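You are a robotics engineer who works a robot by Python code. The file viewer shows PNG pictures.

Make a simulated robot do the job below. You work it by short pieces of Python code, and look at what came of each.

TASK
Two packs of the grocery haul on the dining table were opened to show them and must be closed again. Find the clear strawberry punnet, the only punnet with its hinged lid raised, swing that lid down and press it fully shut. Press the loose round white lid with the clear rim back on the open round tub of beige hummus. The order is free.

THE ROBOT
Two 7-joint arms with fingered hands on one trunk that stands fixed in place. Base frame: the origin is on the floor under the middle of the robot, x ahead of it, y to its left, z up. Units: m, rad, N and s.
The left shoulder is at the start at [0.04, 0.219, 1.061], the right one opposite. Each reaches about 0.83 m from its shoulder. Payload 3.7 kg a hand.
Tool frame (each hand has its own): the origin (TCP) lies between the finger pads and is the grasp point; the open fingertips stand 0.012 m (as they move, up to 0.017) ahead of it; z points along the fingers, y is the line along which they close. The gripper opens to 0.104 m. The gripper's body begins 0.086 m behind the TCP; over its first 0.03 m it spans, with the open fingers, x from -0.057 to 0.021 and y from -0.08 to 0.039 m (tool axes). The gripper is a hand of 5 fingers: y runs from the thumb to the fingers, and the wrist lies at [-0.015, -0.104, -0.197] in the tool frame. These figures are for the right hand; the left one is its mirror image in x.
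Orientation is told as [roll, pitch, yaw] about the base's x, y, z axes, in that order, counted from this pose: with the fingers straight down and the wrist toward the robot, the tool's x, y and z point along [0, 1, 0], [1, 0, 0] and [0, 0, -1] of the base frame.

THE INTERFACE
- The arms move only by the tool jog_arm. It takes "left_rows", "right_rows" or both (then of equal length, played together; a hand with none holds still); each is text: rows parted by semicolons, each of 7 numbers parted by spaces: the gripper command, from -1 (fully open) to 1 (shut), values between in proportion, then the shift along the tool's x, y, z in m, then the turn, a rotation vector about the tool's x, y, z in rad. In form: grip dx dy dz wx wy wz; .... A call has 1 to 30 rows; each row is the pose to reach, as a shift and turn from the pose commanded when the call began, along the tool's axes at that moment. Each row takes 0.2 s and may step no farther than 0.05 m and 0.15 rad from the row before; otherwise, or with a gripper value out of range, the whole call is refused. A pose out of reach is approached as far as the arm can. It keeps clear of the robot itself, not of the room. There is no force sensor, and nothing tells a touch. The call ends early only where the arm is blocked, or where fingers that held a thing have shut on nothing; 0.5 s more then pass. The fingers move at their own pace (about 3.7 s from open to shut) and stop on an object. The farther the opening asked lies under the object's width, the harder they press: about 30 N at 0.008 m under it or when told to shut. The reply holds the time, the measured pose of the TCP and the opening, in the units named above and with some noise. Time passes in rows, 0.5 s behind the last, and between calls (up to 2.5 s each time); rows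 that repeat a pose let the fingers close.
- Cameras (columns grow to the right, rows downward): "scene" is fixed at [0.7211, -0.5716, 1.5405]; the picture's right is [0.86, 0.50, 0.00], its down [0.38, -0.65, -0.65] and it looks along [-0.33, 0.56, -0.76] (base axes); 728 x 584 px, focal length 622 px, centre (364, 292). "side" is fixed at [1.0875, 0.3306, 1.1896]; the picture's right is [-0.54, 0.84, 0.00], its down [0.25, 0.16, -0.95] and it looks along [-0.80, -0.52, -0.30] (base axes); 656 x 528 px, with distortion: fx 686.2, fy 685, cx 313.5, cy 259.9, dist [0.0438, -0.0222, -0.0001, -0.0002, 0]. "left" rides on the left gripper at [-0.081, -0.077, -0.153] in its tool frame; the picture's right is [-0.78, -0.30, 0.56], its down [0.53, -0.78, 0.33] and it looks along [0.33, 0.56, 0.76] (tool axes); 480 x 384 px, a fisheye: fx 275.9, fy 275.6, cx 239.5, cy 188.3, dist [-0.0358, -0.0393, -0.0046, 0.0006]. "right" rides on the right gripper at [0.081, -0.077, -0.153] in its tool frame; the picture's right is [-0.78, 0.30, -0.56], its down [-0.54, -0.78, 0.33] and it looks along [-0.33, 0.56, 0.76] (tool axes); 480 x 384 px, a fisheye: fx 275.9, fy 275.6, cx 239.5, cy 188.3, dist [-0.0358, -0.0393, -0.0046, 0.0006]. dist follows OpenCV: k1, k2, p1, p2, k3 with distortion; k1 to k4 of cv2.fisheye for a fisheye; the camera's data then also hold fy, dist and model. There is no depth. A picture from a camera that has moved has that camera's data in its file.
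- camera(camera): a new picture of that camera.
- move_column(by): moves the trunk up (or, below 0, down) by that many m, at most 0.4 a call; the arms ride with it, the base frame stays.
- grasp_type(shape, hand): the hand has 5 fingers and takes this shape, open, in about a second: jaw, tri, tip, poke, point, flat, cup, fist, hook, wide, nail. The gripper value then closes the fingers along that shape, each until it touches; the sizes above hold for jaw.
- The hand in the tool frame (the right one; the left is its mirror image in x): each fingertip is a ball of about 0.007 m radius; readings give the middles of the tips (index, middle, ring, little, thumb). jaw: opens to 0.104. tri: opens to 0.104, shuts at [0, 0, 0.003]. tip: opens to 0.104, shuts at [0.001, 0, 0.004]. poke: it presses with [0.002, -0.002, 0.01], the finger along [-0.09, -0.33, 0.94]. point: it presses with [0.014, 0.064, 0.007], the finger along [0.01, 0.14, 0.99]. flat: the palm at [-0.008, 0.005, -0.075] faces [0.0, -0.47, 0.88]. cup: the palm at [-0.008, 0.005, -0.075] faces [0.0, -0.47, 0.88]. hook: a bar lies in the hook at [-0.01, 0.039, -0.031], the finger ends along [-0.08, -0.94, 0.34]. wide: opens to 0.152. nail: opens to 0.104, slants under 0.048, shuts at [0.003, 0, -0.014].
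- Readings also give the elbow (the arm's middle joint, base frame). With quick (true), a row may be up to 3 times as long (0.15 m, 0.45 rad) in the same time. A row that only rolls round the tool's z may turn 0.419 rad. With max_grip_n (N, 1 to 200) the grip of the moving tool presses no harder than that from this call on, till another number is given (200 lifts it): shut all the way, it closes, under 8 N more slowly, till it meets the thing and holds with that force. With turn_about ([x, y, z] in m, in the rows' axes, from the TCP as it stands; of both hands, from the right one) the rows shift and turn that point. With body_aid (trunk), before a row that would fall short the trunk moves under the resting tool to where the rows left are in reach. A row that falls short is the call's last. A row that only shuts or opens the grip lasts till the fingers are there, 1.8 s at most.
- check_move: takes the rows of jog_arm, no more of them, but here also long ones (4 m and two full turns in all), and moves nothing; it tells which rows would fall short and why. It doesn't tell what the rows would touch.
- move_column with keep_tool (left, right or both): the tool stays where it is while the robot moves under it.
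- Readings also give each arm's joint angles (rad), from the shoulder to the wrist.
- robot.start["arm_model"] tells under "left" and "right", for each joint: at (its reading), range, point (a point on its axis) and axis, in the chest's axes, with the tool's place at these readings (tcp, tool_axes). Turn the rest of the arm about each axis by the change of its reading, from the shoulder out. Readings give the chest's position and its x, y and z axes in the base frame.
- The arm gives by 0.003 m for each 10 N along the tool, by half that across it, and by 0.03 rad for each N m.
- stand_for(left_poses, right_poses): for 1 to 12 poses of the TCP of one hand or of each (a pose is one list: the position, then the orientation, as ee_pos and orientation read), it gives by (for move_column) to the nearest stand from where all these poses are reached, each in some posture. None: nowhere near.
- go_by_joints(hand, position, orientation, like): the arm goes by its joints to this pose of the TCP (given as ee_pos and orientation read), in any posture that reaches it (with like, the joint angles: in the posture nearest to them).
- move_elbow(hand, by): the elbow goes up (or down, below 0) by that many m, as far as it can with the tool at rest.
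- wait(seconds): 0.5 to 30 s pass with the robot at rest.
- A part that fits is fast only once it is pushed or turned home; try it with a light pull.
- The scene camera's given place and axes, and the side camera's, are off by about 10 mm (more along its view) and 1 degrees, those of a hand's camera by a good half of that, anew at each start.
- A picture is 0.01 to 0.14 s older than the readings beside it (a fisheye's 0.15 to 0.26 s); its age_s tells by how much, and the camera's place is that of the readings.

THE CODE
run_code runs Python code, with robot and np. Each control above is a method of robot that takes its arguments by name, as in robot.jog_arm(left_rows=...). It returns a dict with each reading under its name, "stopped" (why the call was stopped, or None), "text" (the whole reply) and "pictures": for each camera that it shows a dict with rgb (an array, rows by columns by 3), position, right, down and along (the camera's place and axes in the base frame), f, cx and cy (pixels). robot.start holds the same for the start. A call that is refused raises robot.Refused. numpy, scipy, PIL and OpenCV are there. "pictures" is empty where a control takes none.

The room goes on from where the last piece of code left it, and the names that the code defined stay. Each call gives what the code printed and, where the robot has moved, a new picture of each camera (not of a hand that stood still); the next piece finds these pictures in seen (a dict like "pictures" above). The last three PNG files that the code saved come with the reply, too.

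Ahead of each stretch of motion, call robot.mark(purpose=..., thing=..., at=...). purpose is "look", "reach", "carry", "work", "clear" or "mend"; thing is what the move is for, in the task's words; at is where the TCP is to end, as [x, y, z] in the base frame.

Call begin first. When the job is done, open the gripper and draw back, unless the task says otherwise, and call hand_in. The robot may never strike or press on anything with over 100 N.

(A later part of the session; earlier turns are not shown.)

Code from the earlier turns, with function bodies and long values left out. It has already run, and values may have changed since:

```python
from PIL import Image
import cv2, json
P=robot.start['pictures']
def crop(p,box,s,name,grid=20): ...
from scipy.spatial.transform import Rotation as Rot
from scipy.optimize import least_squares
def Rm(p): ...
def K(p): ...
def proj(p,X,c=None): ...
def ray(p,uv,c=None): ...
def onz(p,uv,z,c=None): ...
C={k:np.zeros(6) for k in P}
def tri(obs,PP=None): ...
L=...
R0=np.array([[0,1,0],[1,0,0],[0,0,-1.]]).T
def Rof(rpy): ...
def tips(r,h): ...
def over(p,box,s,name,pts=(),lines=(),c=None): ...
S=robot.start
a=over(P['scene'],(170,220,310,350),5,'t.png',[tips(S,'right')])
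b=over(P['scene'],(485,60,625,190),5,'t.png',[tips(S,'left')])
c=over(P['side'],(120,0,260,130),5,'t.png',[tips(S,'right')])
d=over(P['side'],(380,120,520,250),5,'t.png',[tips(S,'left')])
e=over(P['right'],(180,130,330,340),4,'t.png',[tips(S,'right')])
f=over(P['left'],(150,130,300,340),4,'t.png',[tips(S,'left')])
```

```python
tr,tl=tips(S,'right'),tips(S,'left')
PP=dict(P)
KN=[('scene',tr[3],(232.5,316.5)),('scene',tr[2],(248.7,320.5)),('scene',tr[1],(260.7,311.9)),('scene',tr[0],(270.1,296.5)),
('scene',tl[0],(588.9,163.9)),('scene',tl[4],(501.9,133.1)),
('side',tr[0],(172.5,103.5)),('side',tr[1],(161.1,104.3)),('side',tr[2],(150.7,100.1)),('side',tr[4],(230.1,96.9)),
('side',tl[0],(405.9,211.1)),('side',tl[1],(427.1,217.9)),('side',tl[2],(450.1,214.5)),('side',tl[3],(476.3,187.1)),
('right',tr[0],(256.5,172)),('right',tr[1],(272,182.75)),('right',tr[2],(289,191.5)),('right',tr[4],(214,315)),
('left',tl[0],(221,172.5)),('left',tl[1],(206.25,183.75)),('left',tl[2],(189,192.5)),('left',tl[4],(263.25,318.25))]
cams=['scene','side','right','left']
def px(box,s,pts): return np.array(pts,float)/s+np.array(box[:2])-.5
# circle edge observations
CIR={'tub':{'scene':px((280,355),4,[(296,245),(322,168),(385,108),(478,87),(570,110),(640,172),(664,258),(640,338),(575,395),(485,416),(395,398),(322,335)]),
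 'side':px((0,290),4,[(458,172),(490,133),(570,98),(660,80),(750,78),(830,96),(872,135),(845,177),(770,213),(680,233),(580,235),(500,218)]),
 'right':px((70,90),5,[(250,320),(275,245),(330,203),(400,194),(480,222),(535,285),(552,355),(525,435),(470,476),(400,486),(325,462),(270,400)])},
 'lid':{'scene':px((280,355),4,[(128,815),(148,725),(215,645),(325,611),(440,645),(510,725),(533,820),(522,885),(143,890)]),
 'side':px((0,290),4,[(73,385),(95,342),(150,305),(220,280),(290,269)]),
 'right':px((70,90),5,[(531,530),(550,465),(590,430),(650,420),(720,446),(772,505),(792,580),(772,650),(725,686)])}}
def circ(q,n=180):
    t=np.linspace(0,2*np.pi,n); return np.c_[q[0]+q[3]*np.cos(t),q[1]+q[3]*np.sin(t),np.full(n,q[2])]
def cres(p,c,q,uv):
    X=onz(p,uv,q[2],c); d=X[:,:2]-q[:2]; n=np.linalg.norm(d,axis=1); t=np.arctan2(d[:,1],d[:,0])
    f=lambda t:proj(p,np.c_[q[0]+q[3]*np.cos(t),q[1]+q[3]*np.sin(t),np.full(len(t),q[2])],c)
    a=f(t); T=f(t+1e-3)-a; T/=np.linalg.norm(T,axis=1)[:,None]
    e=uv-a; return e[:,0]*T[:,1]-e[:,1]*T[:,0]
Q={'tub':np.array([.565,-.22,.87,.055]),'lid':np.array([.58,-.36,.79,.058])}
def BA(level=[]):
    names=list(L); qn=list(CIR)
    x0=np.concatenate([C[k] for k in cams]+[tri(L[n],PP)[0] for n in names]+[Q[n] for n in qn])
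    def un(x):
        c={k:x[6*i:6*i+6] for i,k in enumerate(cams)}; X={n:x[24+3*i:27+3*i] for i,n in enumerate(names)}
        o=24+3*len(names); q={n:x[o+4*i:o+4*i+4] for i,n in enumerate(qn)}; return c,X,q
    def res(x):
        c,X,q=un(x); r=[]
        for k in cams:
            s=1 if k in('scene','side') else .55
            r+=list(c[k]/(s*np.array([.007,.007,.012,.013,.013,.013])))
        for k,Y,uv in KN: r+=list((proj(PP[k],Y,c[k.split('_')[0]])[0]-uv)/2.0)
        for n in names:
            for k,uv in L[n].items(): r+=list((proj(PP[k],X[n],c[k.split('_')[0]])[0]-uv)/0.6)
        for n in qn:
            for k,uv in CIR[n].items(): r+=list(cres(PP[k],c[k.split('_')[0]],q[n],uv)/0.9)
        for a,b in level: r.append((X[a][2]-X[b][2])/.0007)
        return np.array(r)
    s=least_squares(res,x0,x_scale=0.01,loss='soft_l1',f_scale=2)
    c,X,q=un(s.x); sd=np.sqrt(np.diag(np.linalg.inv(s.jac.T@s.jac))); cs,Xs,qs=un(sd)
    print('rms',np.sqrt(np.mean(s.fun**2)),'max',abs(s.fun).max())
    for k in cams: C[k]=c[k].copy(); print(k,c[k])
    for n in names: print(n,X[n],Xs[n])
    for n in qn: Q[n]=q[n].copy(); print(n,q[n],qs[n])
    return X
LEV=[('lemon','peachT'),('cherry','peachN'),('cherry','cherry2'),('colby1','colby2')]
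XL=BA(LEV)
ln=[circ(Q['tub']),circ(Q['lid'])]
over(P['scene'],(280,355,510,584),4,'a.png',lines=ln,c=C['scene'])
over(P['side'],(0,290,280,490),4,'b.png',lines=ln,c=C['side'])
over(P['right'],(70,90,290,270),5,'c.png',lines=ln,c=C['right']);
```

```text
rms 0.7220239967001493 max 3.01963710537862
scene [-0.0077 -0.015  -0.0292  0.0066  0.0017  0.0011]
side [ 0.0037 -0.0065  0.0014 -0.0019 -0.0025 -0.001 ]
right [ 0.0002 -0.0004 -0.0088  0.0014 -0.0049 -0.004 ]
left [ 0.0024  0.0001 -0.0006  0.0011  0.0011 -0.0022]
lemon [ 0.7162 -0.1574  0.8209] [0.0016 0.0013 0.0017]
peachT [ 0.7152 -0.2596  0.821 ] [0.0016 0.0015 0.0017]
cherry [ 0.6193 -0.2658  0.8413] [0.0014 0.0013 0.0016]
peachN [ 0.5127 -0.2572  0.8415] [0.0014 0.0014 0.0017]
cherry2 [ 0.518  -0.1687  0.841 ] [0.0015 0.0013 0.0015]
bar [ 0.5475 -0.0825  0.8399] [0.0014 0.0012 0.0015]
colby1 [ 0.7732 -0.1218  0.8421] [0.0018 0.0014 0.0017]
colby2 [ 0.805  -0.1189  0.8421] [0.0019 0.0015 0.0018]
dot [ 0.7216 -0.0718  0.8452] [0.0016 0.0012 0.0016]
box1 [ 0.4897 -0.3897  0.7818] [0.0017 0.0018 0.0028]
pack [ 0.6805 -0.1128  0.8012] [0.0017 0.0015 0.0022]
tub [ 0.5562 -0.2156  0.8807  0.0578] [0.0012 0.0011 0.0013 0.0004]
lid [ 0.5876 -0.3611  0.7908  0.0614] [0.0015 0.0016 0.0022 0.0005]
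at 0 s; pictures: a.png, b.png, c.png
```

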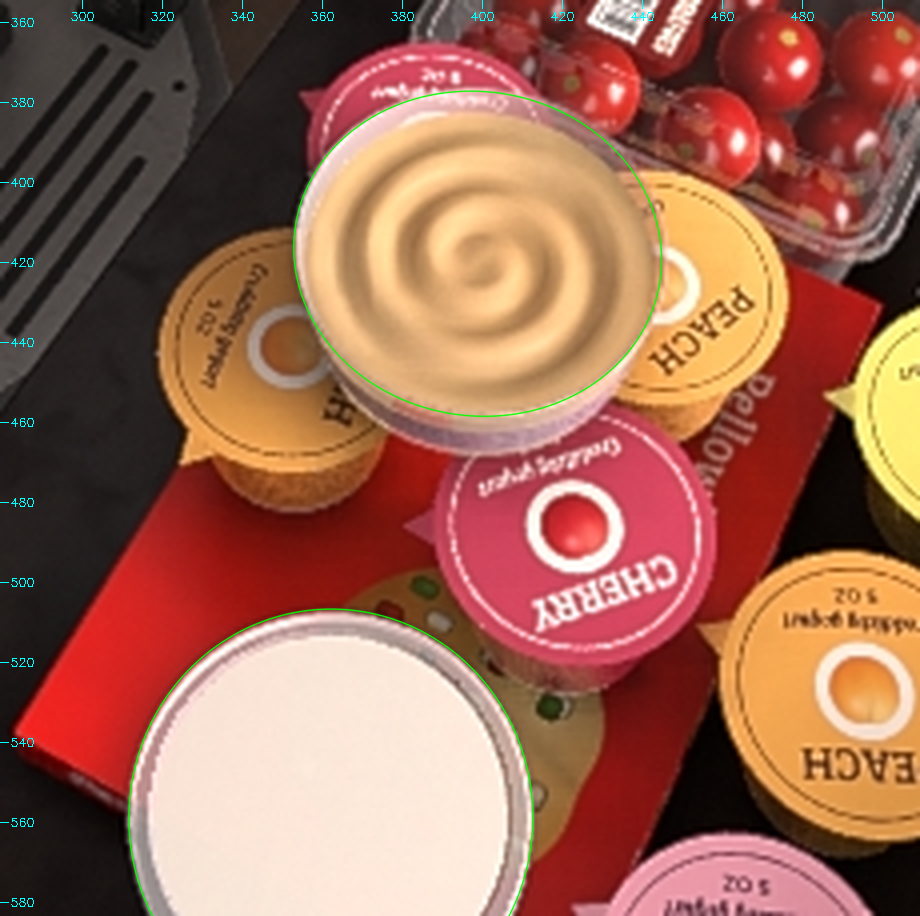

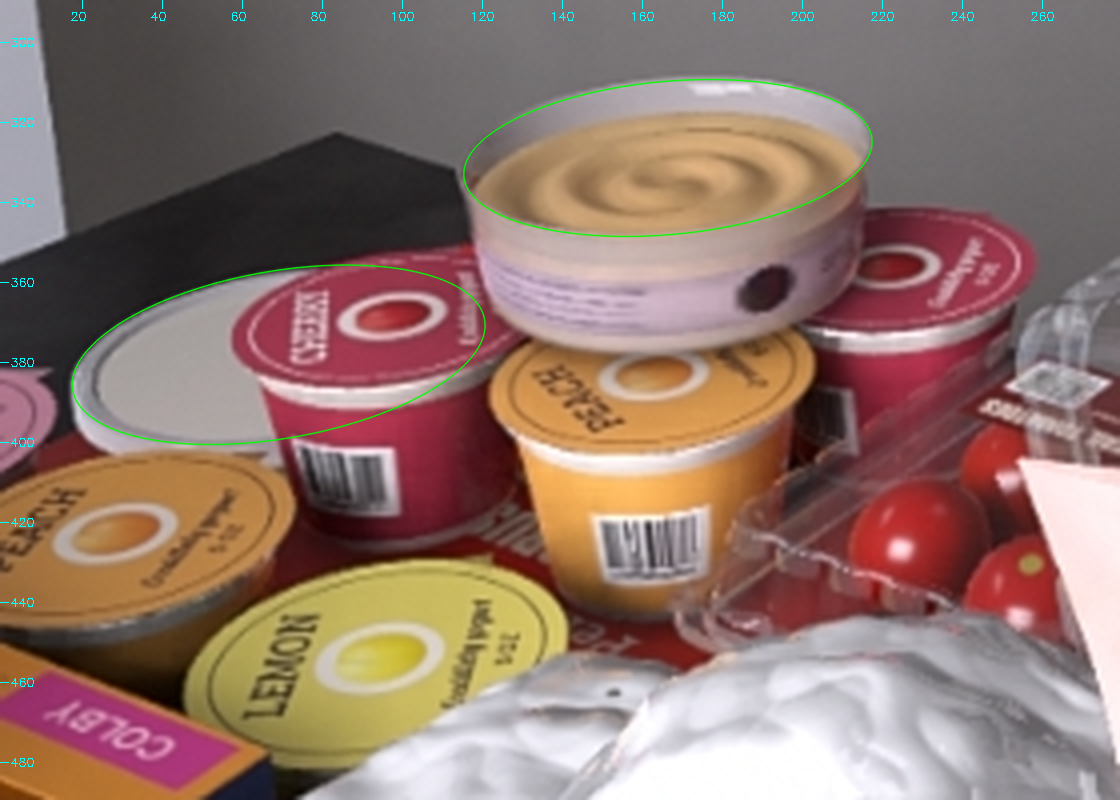

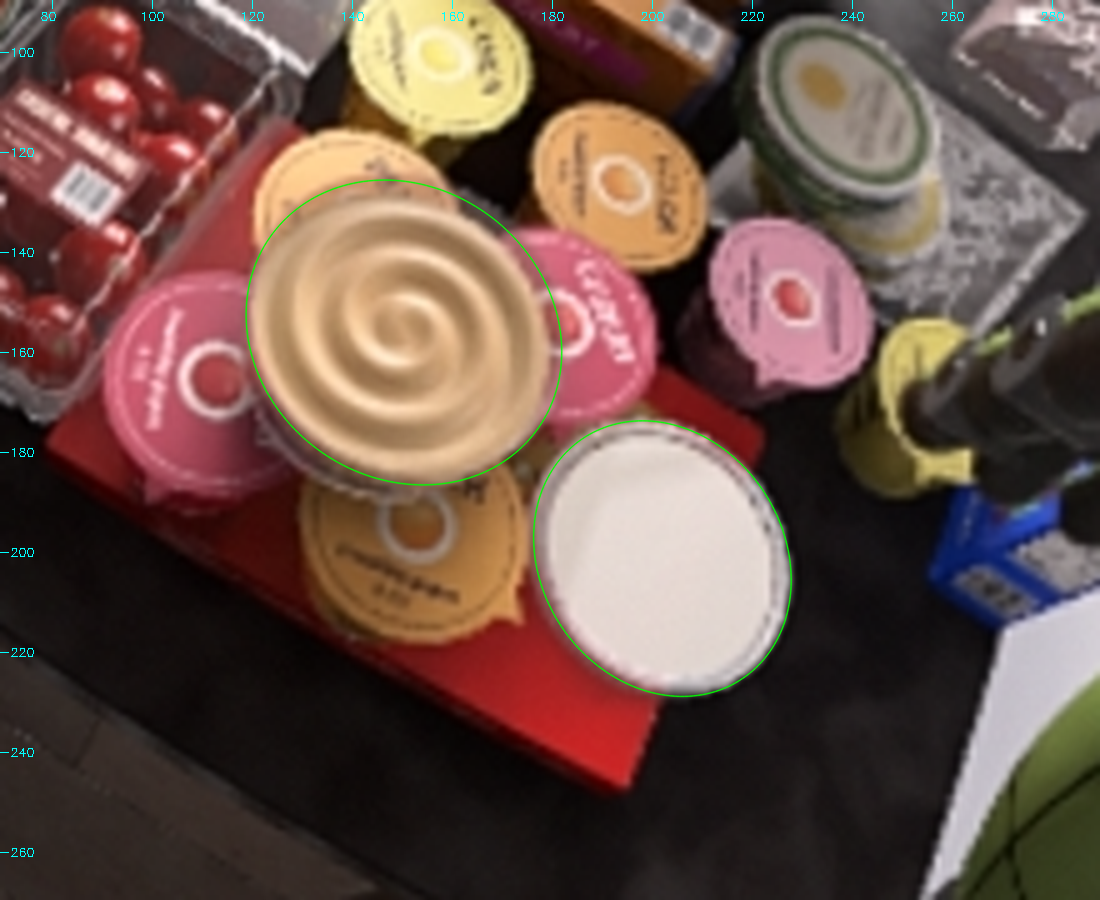

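```python
def ortho(p,c,z,xr,yr,s=2500,grid=.02):
    xs=np.arange(xr[1],xr[0],-1/s); ys=np.arange(yr[1],yr[0],-1/s)
    Xg,Yg=np.meshgrid(xs,ys,indexing='ij')
    uv=proj(p,np.c_[Xg.ravel(),Yg.ravel(),np.full(Xg.size,z)],c).reshape(*Xg.shape,2).astype(np.float32)
    a=cv2.remap(np.ascontiguousarray(p['rgb']),uv[...,0],uv[...,1],cv2.INTER_CUBIC)
    for x in np.arange(np.ceil(xr[0]/grid)*grid,xr[1],grid):
        r=int((xr[1]-x)*s); cv2.putText(a,'%.2f'%x,(0,r+4),0,.4,(0,255,255),1)
        for y in np.arange(np.ceil(yr[0]/grid)*grid,yr[1],grid):
            cc=int((yr[1]-y)*s); cv2.circle(a,(cc,r),1,(0,255,255),-1)
    for y in np.arange(np.ceil(yr[0]/grid)*grid,yr[1],grid): cv2.putText(a,'%.2f'%y,(int((yr[1]-y)*s)-18,12),0,.35,(0,255,255),1)
    return a
sc=lambda *p:px((370,230),5,p); sd=lambda *p:px((150,280),3,p); lf=lambda *p:px((295,130),5,p); rt=lambda *p:px((0,30),5,p)
for n,o in dict(lidtop_near=dict(scene=sc(265,165),side=sd(632,82),left=lf(748,755)),
  lidtop_far=dict(scene=sc(862,385),left=lf(378,142),side=sd(358,250)),
  base_near_left=dict(scene=sc(400,143),left=lf(305,1010)),
  base_far_left=dict(scene=sc(920,318),left=lf(78,535),right=rt(245,140)),
  base_near_right=dict(side=sd(700,392),left=lf(620,825),right=rt(145,540)),
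  base_far_right=dict(scene=sc(815,575),left=lf(355,345)),
  label1=dict(scene=sc(412,337),side=sd(509,195)),
  label2=dict(scene=sc(588,395),side=sd(422,252)),
  label3=dict(scene=sc(409,447),side=sd(535,375)),
  ).items(): print(n,*tri(o))
for z,nm in((.822,'a.png'),):
    Image.fromarray(np.hstack([ortho(P[k],C[k],z,(.44,.72),(-.08,.14)) for k in('scene','left','right')])).save(nm)
Image.fromarray(np.hstack([ortho(P[k],C[k],.785,(.44,.80),(-.52,-.2),2200) for k in('scene','right')])).save('b.png')
Image.fromarray(np.hstack([ortho(P['right'],C['right'],z,(.44,.80),(-.52,-.2),2200) for z in(.821,.841)])).save('c.png')
```

```text
lidtop_near [ 0.4794 -0.0019  0.9268] {'scene': [0.3, 0.1], 'side': [0.5, 0.1], 'left': [0.5, -0.2]}
lidtop_far [0.6542 0.0039 0.9315] {'scene': [-0.6, -2.0], 'left': [0.4, -0.3], 'side': [-1.9, 2.2]}
base_near_left [0.4721 0.1379 0.8081] {'scene': [1.1, 0.1], 'left': [0.7, 0.8]}
base_far_left [0.651  0.1441 0.8129] {'scene': [-0.5, 0.5], 'left': [-0.2, 0.5], 'right': [0.3, -0.5]}
base_near_right [0.4747 0.0246 0.8061] {'side': [-1.4, 1.9], 'left': [1.7, -0.2], 'right': [-1.1, -1.2]}
base_far_right [0.6577 0.0329 0.8095] {'scene': [0.2, -0.0], 'left': [0.1, 0.1]}
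label1 [ 0.536  -0.0183  0.9004] {'scene': [0.0, 0.1], 'side': [0.1, -0.1]}
label2 [ 0.5894 -0.016   0.9022] {'scene': [0.4, 1.0], 'side': [1.3, -1.0]}
label3 [ 0.5371 -0.0058  0.8361] {'scene': [0.2, 0.6], 'side': [0.7, -0.6]}
at 0 s; pictures: a.png, b.png, c.png
```

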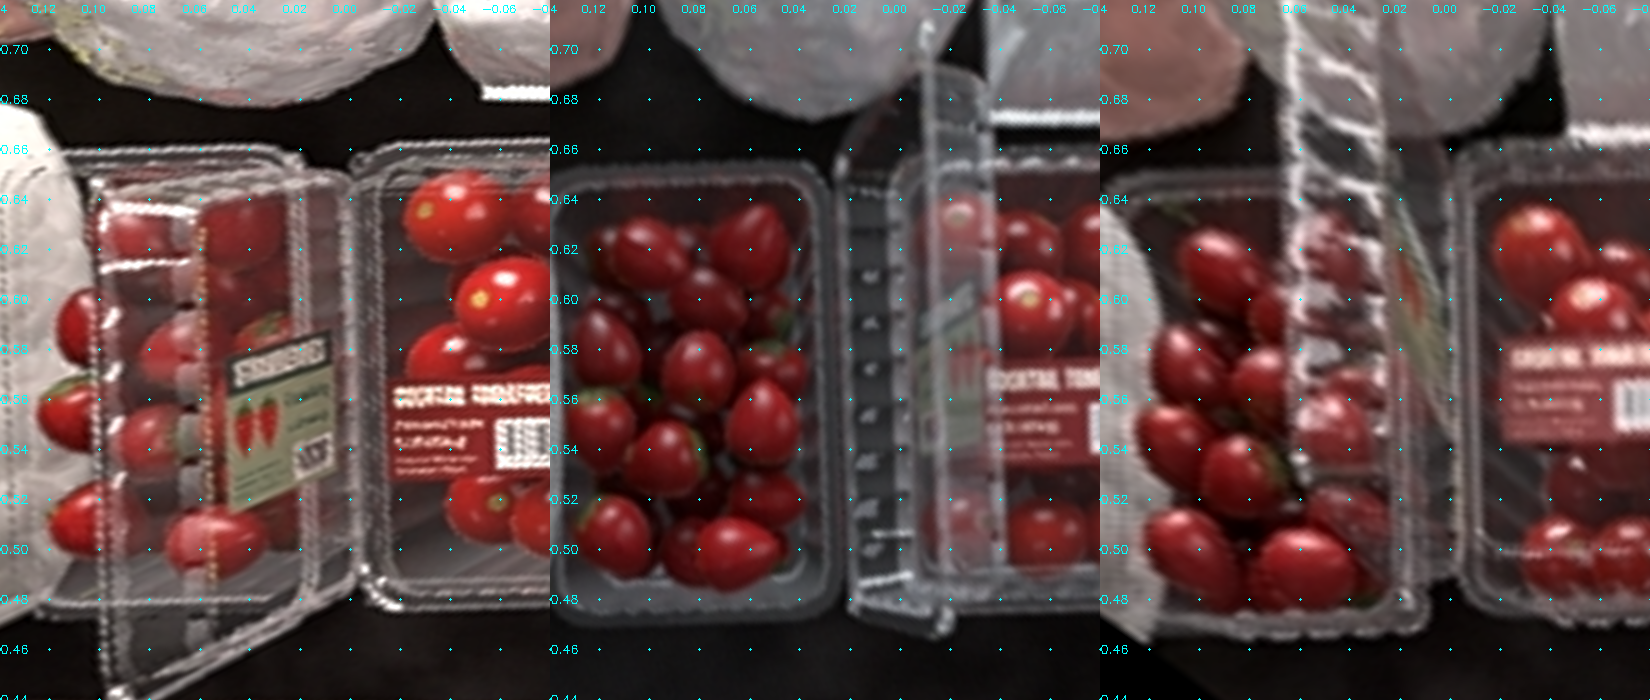

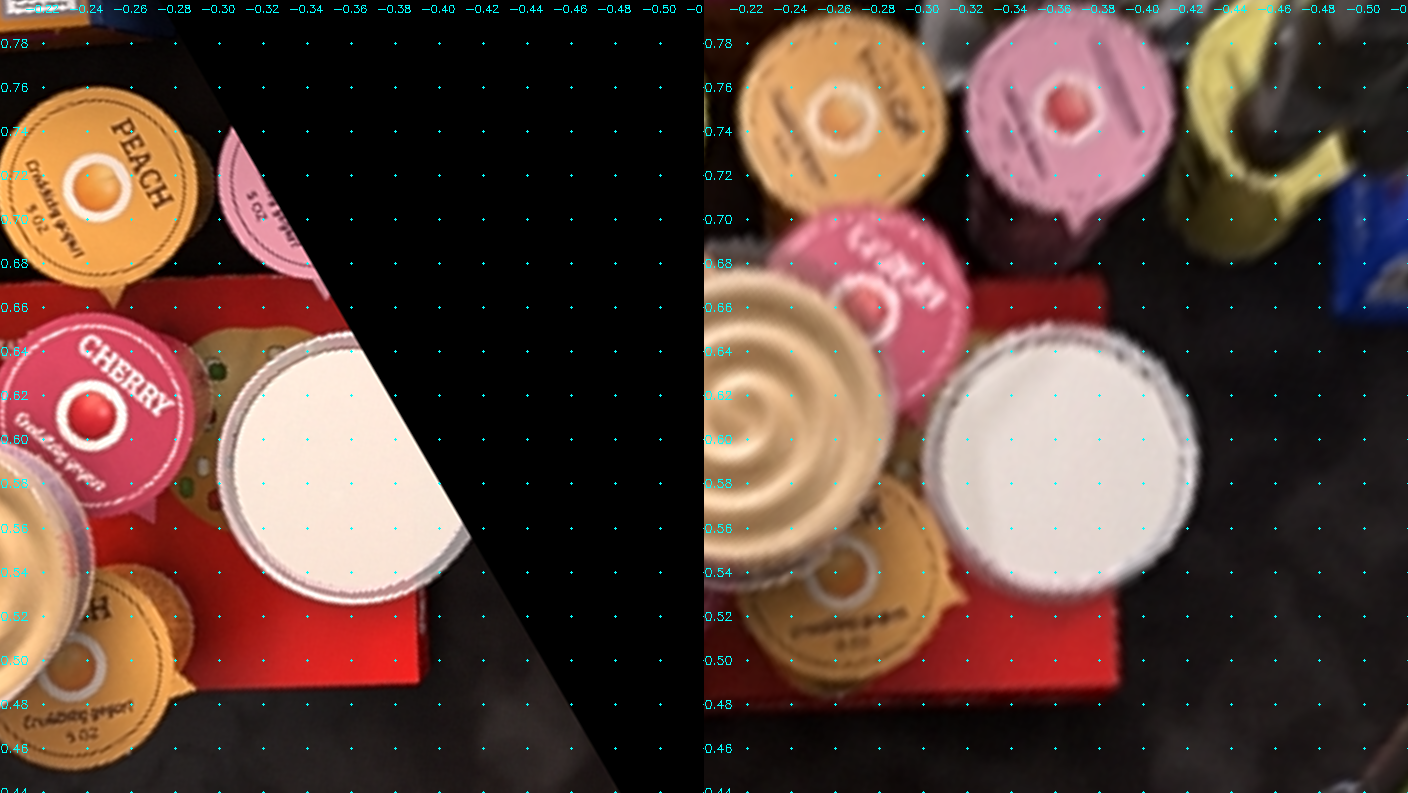

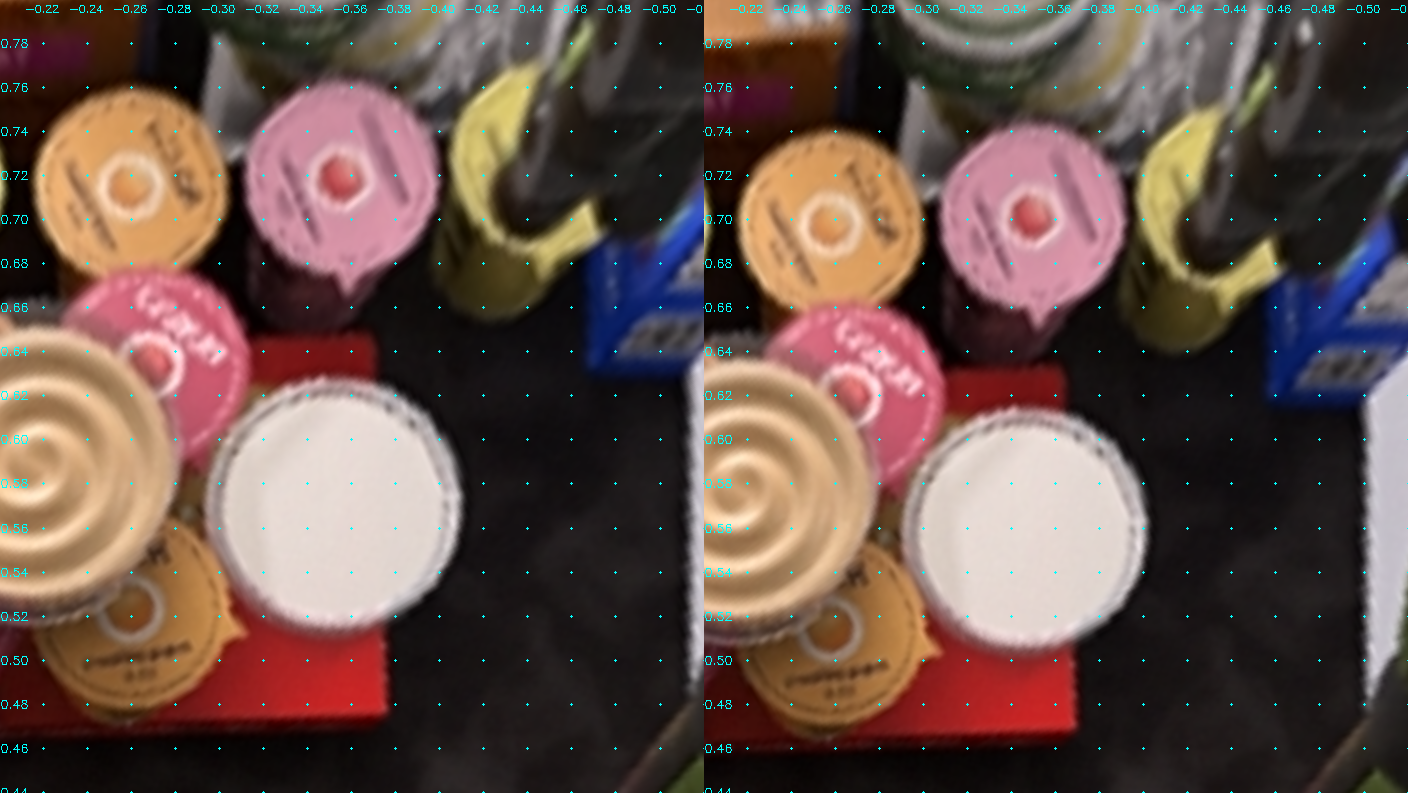

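```python
crop(P['scene'],(435,140,645,330),5,'a.png')
crop(P['left'],(185,215,375,384),5,'b.png')
crop(P['side'],(440,330,656,528),4,'c.png')
print(onz(P['right'],[(252,270),(270,215),(285,150),(310,70),(215,298),(130,250),(0,150)],.76,C['right']))
print(onz(P['side'],[(84,322),(17,348),(0,354)],.76,C['side']))
```

```text
[[ 0.5158 -0.5489  0.76  ]
 [ 0.6756 -0.5518  0.76  ]
 [ 0.911  -0.5397  0.76  ]
 [ 1.4873 -0.5596  0.76  ]
 [ 0.4163 -0.4824  0.76  ]
 [ 0.423  -0.2767  0.76  ]
 [ 0.4235  0.0902  0.76  ]]
[[ 0.4113 -0.5561  0.76  ]
 [ 0.5322 -0.5574  0.76  ]
 [ 0.5583 -0.5596  0.76  ]]
at 0 s; pictures: a.png, b.png, c.png
```

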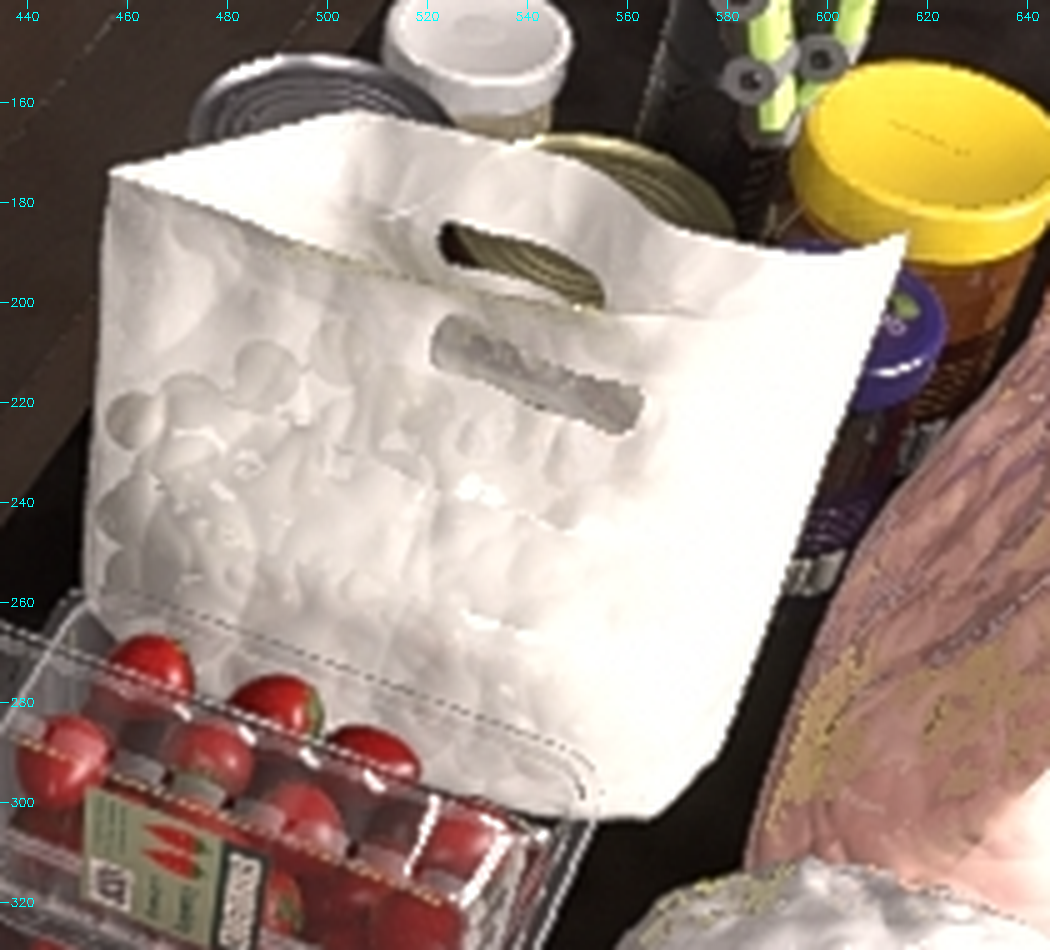

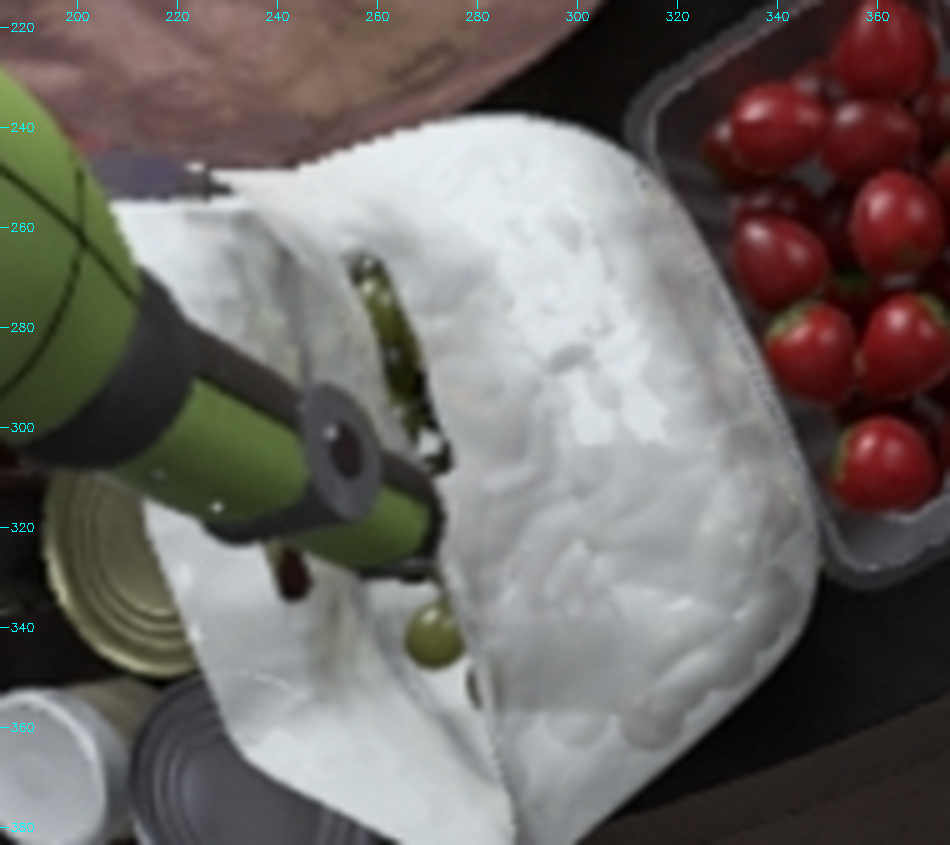

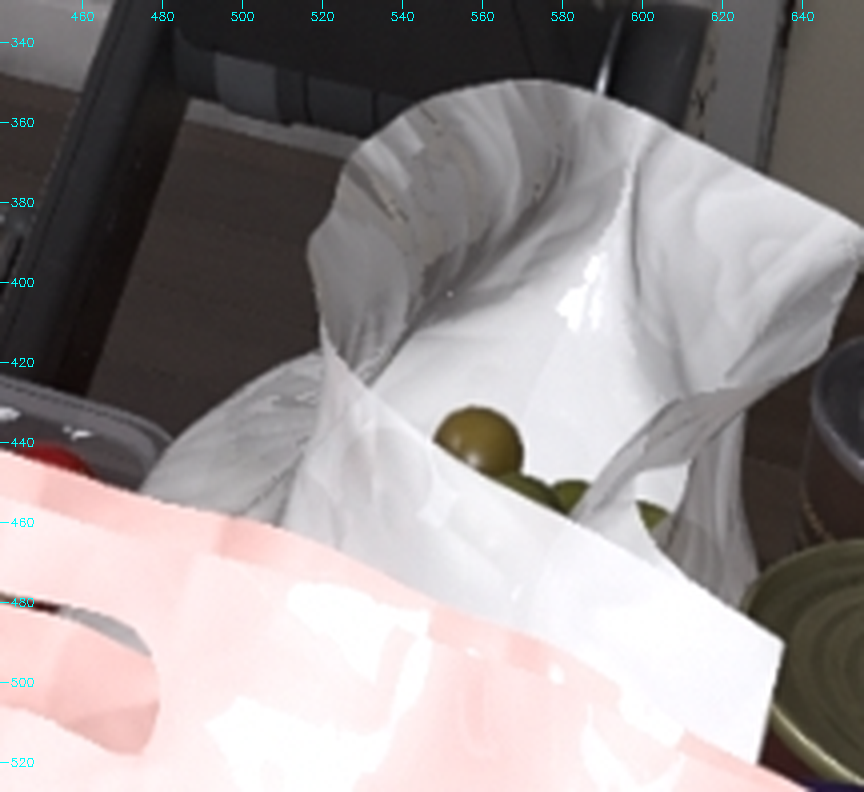

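```python
s2=lambda *p:px((435,140),5,p); l2=lambda *p:px((185,215),5,p); d2=lambda *p:px((440,330),4,p)
print(tri(dict(scene=s2(642,408),left=l2(365,255))))
print(tri(dict(scene=s2(908,233),side=d2(783,643))))
print(tri(dict(scene=s2(360,112),left=l2(243,757))))
print(tri(dict(scene=s2(110,172),side=d2(530,80))))
def rpy(R): return Rot.from_matrix(R@R0.T).as_euler('xyz')
CMD={h:[np.array(S[h+'_ee_pos']),Rof([0,0,0])] for h in('left','right')}
def rows(h,poses):
    p0,Ra=CMD[h]; out=[]
    for g,p,R in poses:
        d=Ra.T@(np.array(p)-p0); w=Rot.from_matrix(Ra.T@R).as_rotvec()
        out.append(' '.join('%.5f'%v for v in [g,*d,*w]))
    return '; '.join(out)
yaw=np.radians(-22)
Rg=Rof([0,0,yaw])
r=robot.check_move(right_rows=rows('right',[(-1,[.588,-.37,.90],Rg),(-1,[.589,-.357,.785],Rg),(-1,[.586,-.375,.91],Rg),(-1,[.558,-.211,.91],Rg),(-1,[.558,-.211,.87],Rg)]))
print(r['text'])
print(robot.stand_for(right_poses=[[.589,-.357,.785,0,0,yaw],[.558,-.211,.87,0,0,yaw],[.565,.11,.83,0,0,.6],[.565,-.04,.91,0,0,.6]])['text'])
print(robot.stand_for(left_poses=[[.565,.11,.83,.3,0,0],[.565,-.04,.91,.3,0,0]])['text'])
```

```text
(array([0.6213, 0.2076, 0.9062]), {'scene': [-1.2, 0.5], 'left': [-1.3, -0.7]})
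(array([0.6739, 0.2983, 0.9354]), {'scene': [-0.0, -0.0], 'side': [-0.0, 0.0]})
(array([0.4933, 0.2873, 0.9214]), {'scene': [-0.4, 0.1], 'left': [-0.4, -0.3]})
(array([0.4369, 0.2103, 0.9191]), {'scene': [0.3, 3.3], 'side': [3.9, -4.2]})
every row is in reach
right fingertips at the last pose, as now bent (base frame): [[0.613, -0.226, 0.867], [0.607, -0.242, 0.866], [0.601, -0.258, 0.87], [0.593, -0.271, 0.889], [0.502, -0.187, 0.868]]
by: 0.0
by: 0.0
at 0 s; pictures: scene, side
```

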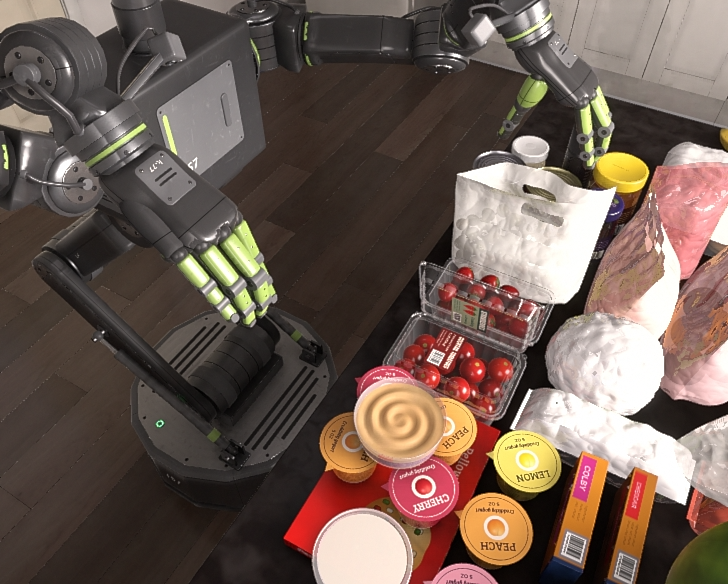

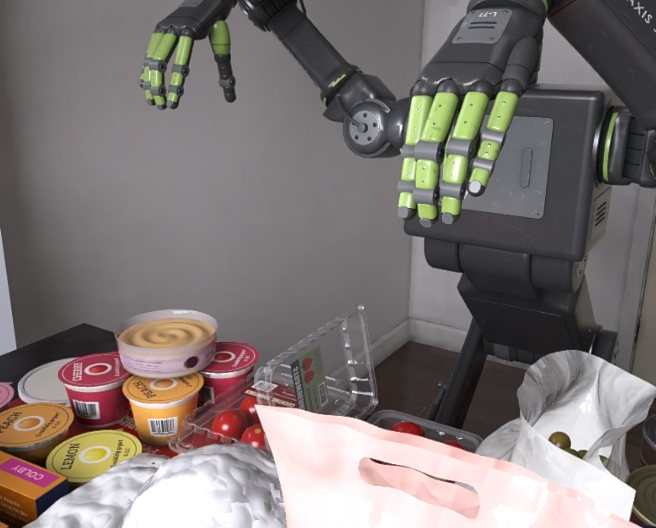

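```python
from scipy.interpolate import PchipInterpolator
def jog(h,poses,**kw):
    r=robot.jog_arm(**{h+'_rows':rows(h,poses)},**kw)
    CMD[h]=[np.array(poses[-1][1],float),poses[-1][2]]
    print('stopped:',r['stopped'])
    print('\n'.join(l for l in r['text'].split('\n') if not l.startswith(('left' if h=='right' else 'right'))))
    print('cmd',CMD[h][0],rpy(CMD[h][1])); print(tips(r,h))
    return r
def path(h,pts,R1,g,n):
    p0,Ra=CMD[h]; W=np.vstack([p0]+[np.array(p,float) for p in pts])
    d=np.r_[0,np.cumsum(np.linalg.norm(np.diff(W,axis=0),axis=1))]; f=PchipInterpolator(d/d[-1],W)
    w=Rot.from_matrix(Ra.T@R1).as_rotvec(); out=[]
    for i in range(1,n+1):
        t=i/n; s=.35*t+.65*(3*t*t-2*t**3)
        out.append((g,f(s),Ra@Rot.from_rotvec(w*s).as_matrix()))
    return out
lid=Q['lid'][:3].copy()
pg=lid+Rg@np.array([.005,0,0]); pg[2]=.785
robot.mark(purpose='reach',thing='loose round white lid with the clear rim',at=pg.tolist())
r=robot.grasp_type(shape='wide',hand='right'); print(r['right_fingertips'],r['right_gripper_width'],r['right_ee_pos'])
r1=jog('right',path('right',[[.54,-.355,.98],[pg[0],pg[1]-.005,.865]],Rg,-.82,13))
```

```text
[[0.0061, 0.0807, -0.0126], [-0.0108, 0.0822, -0.0121], [-0.0276, 0.0791, -0.0126], [-0.0453, 0.0752, -0.0337], [-0.0012, -0.0831, -0.0139]] 0.1503 [0.3906, -0.2998, 1.1292]
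stopped: None
t: 4.5
right_ee_pos: [0.5876, -0.3601, 0.8662]
right_orientation: [0.001, 0.001, -0.38]
right_gripper_width: 0.1397
right_shape: wide
right_fingertips: [[0.0061, 0.0761, -0.0093], [-0.0113, 0.0761, -0.0073], [-0.0274, 0.0774, -0.0113], [-0.0434, 0.0733, -0.0319], [-0.0002, -0.0764, -0.0085]]
right_joint angles: [-0.894, 2.396, 0.503, 1.581, 1.401, -0.719, 1.272]
right_elbow: [0.2384, -0.4235, 1.1988]
right joints allow a turn about the tool's z of: [0.873, -1.396]
trunk travel left (down, up): [-0.299, 0.173]
chest position: [0.0024, -0.0009, 1.0594]
chest axes: [[1.0, 0.0, -0.0024], [0.0, 1.0, 0.0009], [0.0024, -0.0009, 1.0]]
cmd [ 0.5895 -0.3615  0.865 ] [ 0.     0.    -0.384]
[[ 0.6605 -0.3827  0.8754]
 [ 0.6541 -0.3988  0.8734]
 [ 0.6493 -0.4143  0.8774]
 [ 0.6396 -0.4276  0.898 ]
 [ 0.5166 -0.332   0.8748]]
at 5 s; pictures: scene, right, side
```

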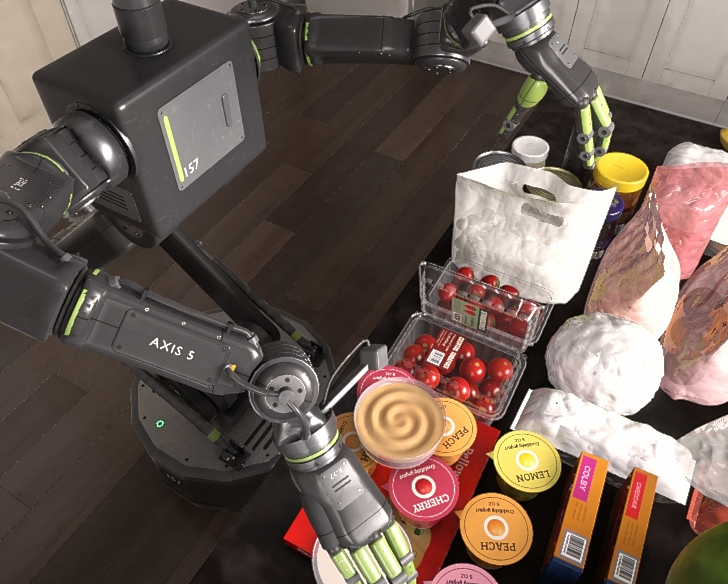

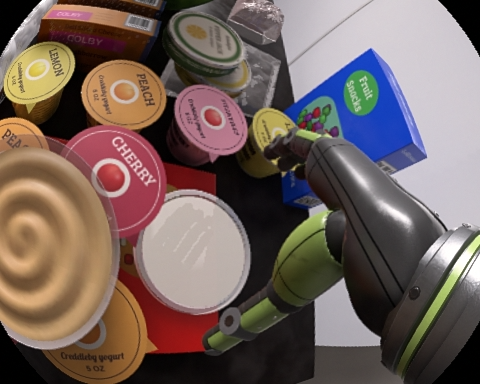

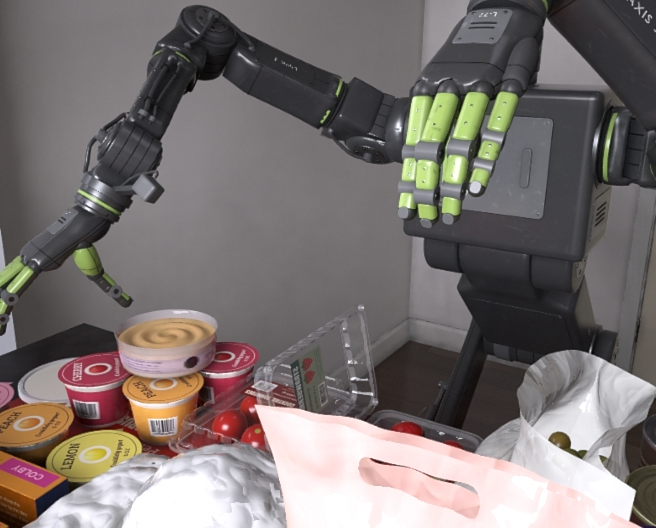

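```python
def still(cam,n=4):
    rs=[robot.camera(camera=cam) for i in range(n)]; ps=[r['pictures'][cam] for r in rs]
    p=dict(ps[-1]); p['rgb']=np.mean([q['rgb'] for q in ps],0).round().astype(np.uint8)
    for k in('position','right','down','along'): p[k]=np.mean([q[k] for q in ps],0)
    return p,rs
PP['right_1'],rs=still('right'); print(rs[-1]['text']); print([q['pictures']['right']['position'] for q in rs], seen['right']['position'])
ln=[circ(Q['tub']),circ(Q['lid'])]
over(PP['right_1'],(0,20,300,384),3,'a.png',pts=[np.array(list(XL.values()))[[0,1,2,3,6,7,9]],tips(r1,'right')],lines=ln,c=C['right'])
crop(PP['right_1'],(0,130,280,384),4,'b.png')
crop(PP['right_1'],(0,0,280,200),4,'c.png')
```

```text
taken
[array([ 0.5465, -0.2565,  1.0179]), array([ 0.5465, -0.2565,  1.0179]), array([ 0.5465, -0.2565,  1.0179]), array([ 0.5465, -0.2565,  1.0179])] [ 0.5465 -0.2565  1.0179]
at 5 s; pictures: a.png, b.png, c.png
```

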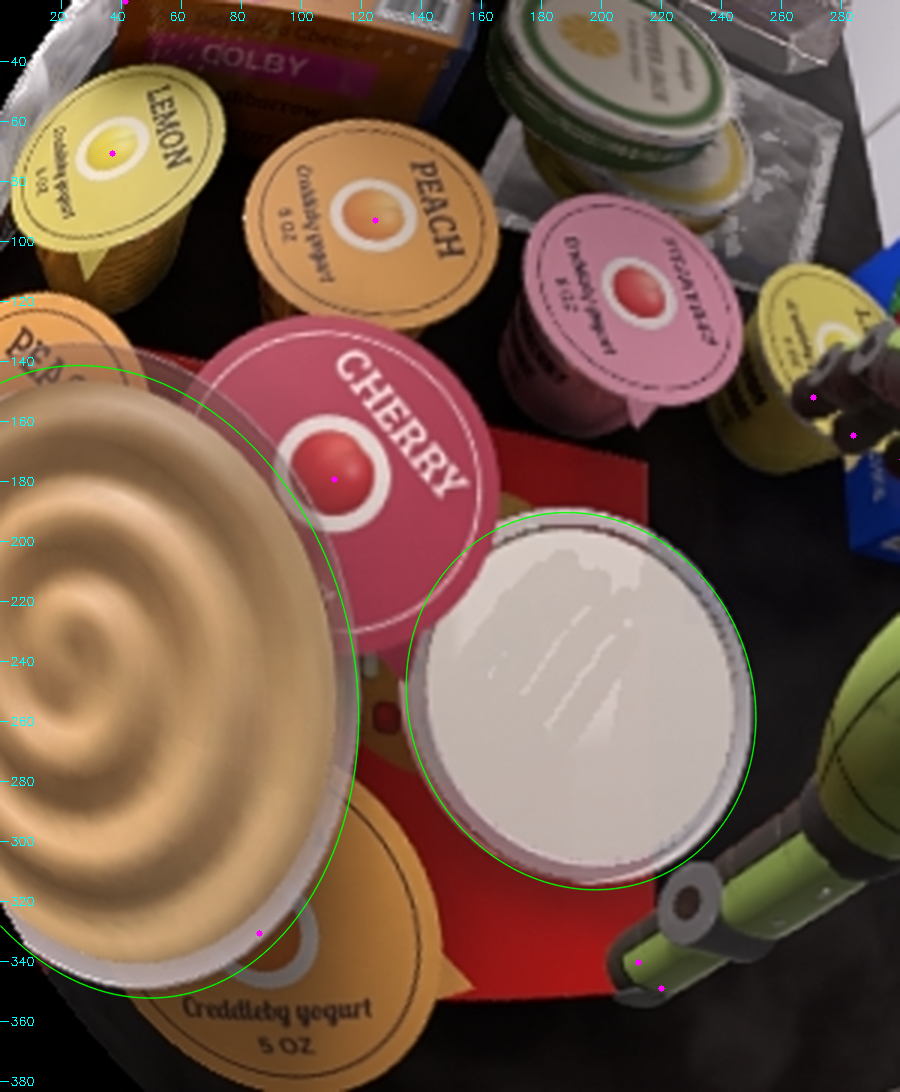

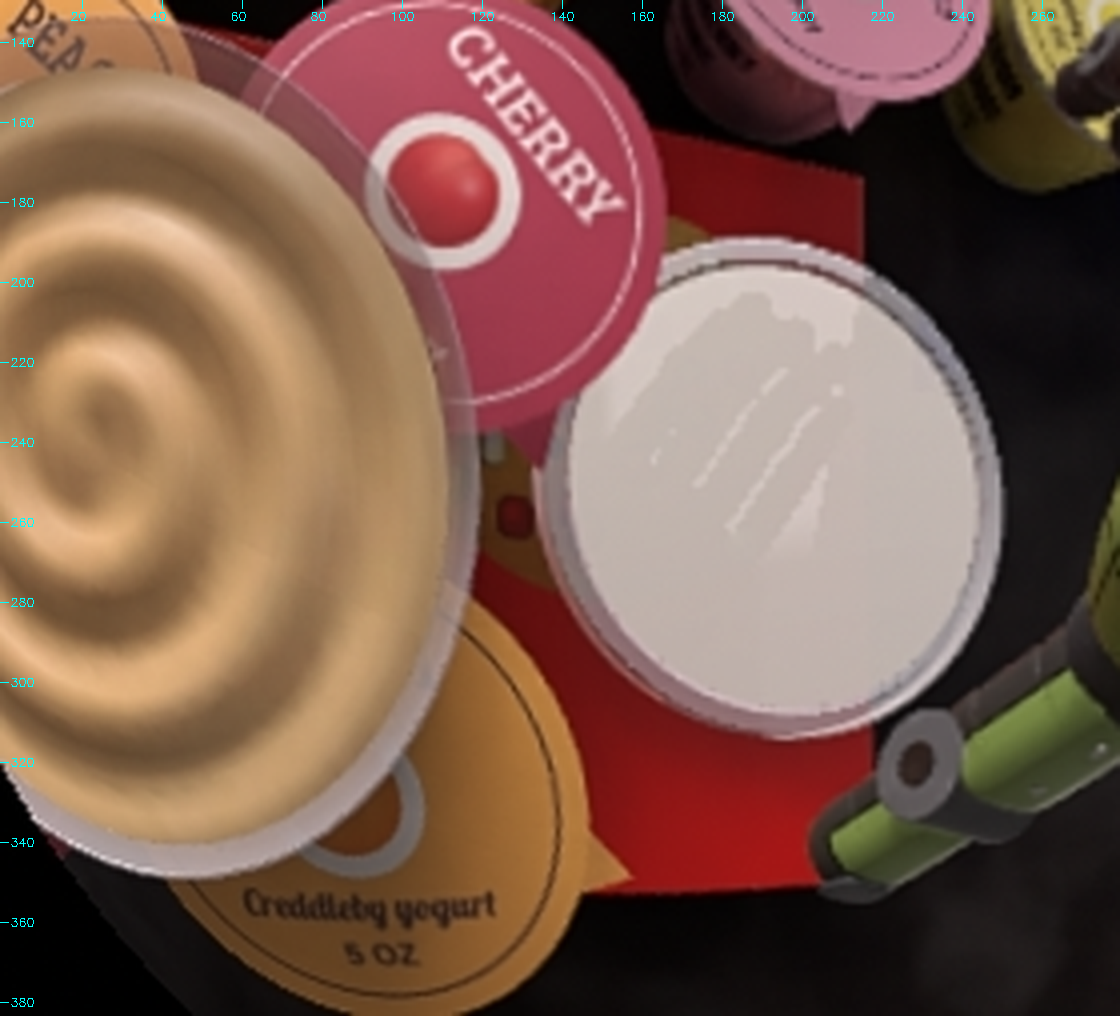

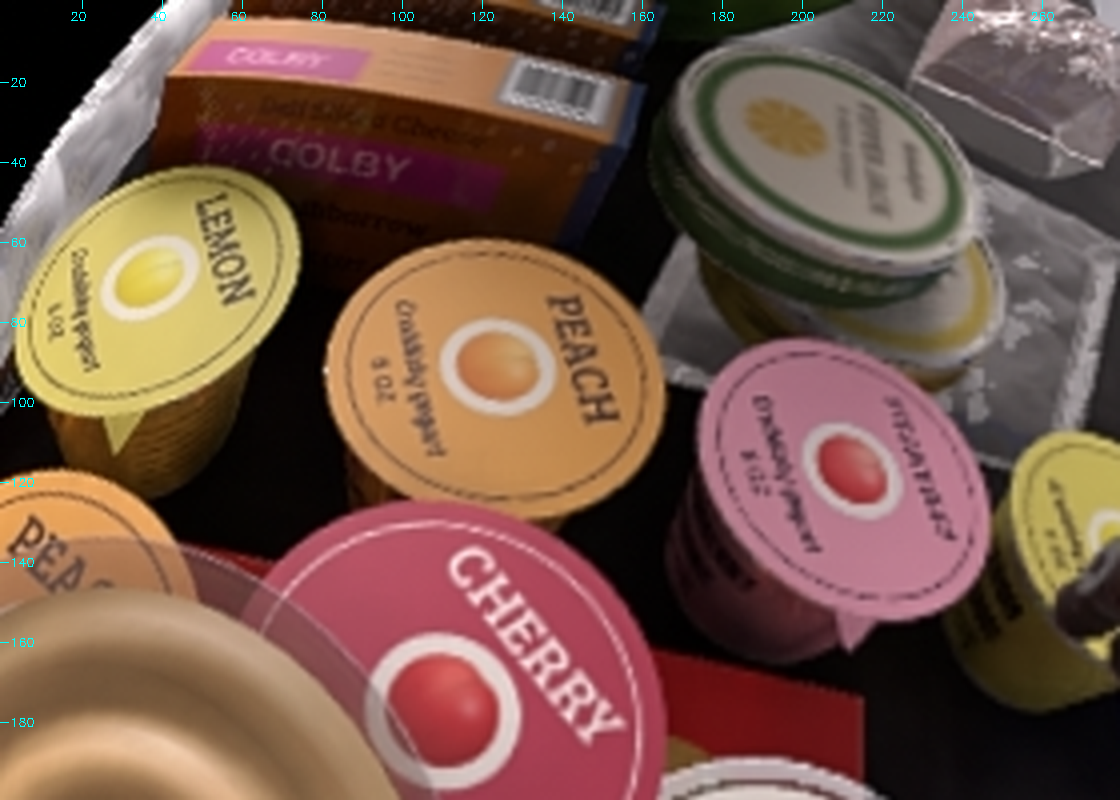

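```python
b=lambda *p:px((0,130),4,p); c_=lambda *p:px((0,0),4,p)
L['lemon']['right_1']=c_(149,278); L['peachT']['right_1']=c_(497,366); L['cherry']['right_1']=c_(443,709)
L['colby1']['right_1']=c_(167,73); L['colby2']['right_1']=c_(219,18)
L['pink']=dict(right_1=c_(853,470),right=px((70,90),5,(792,298)),left=px((340,10),6,(815,352)))
L['box3']=dict(right_1=b(863,178),right=px((70,90),5,(766,432)))
L['tabN']=dict(right_1=b(632,877),right=px((70,90),5,(525,627)),scene=px((280,355),4,(177,465)))
L['tabL']=dict(right_1=c_(114,458),scene=px((430,400),4,(221,215)),left=px((340,10),6,(668,704)))
CIR['tub']['right']=px((70,90),5,[(248,320),(400,177),(480,199),(562,355),(525,440),(470,478)])
CIR['tub']['right_1']=px((0,130),4,[(80,16),(180,22),(260,59),(340,127),(405,215),(455,325),(480,450),(474,580),(435,690),(380,772),(300,845),(200,879),(100,862)])
CIR['lid']['right_1']=px((0,130),4,[(680,252),(760,237),(850,256),(930,315),(982,395),(1003,500),(985,605),(930,683),(860,727),(790,738)])
CIR['white']={'right_1':px((0,130),4,[(690,272),(760,264),(840,284),(915,343),(963,420),(979,505),(962,592),(915,662),(850,703),(780,713),(700,690),(630,632),(585,552),(569,460)]),
 'scene':px((280,355),4,[(147,815),(165,735),(225,665),(325,632),(430,663),(490,732),(509,820),(500,875),(162,880)])}
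Q['white']=Q['lid']-[0,0,0,.005]
LEV+=[('pink','lemon'),('box1','box3'),('tabN','cherry'),('tabL','lemon')]
XL=BA(LEV)
ln=[circ(q) for q in Q.values()]
over(PP['right_1'],(0,130,280,384),4,'a.png',lines=ln,c=C['right']);
over(seen['side'],(0,220,280,440),4,'b.png',pts=[tips(r1,'right')],lines=ln,c=C['side']);
```

```text
rms 0.5605066289295223 max 2.486798087886167
scene [-0.0063 -0.0144 -0.0298  0.0073  0.0007 -0.0008]
side [ 0.0043 -0.0047 -0.      0.0009 -0.0036 -0.004 ]
right [ 0.0001  0.0014 -0.0081  0.006  -0.0049 -0.0068]
left [ 0.0029 -0.0002 -0.0008 -0.0002 -0.0018 -0.0025]
lemon [ 0.7167 -0.1566  0.8202] [0.0011 0.0009 0.0013]
peachT [ 0.7161 -0.2586  0.8204] [0.001  0.0009 0.0013]
cherry [ 0.62   -0.2655  0.8407] [0.0008 0.0008 0.0012]
peachN [ 0.5134 -0.257   0.8409] [0.001  0.0011 0.0013]
cherry2 [ 0.5176 -0.1692  0.8406] [0.0012 0.0011 0.0012]
bar [ 0.5477 -0.0822  0.8399] [0.001  0.0009 0.0012]
colby1 [ 0.7741 -0.1205  0.8419] [0.0013 0.0009 0.0013]
colby2 [ 0.8059 -0.1181  0.8421] [0.0014 0.001  0.0014]
dot [ 0.7223 -0.0709  0.845 ] [0.0012 0.0009 0.0012]
box1 [ 0.4908 -0.3896  0.7818] [0.001  0.0013 0.0023]
pack [ 0.6811 -0.1118  0.8007] [0.0013 0.0011 0.0019]
pink [ 0.7208 -0.3549  0.8202] [0.0013 0.0012 0.0014]
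box3 [ 0.6774 -0.3817  0.7818] [0.0016 0.0015 0.0023]
tabN [ 0.5035 -0.3089  0.8401] [0.0008 0.0009 0.0013]
tabL [ 0.6659 -0.174   0.8194] [0.0011 0.0009 0.0014]
tub [ 0.558  -0.2151  0.8817  0.0586] [0.0008 0.0007 0.001  0.0003]
lid [ 0.5889 -0.3607  0.7908  0.0612] [0.0008 0.001  0.0016 0.0004]
white [ 0.5886 -0.3608  0.7892  0.0545] [0.0008 0.0011 0.0018 0.0004]
at 5 s; pictures: a.png, b.png
```

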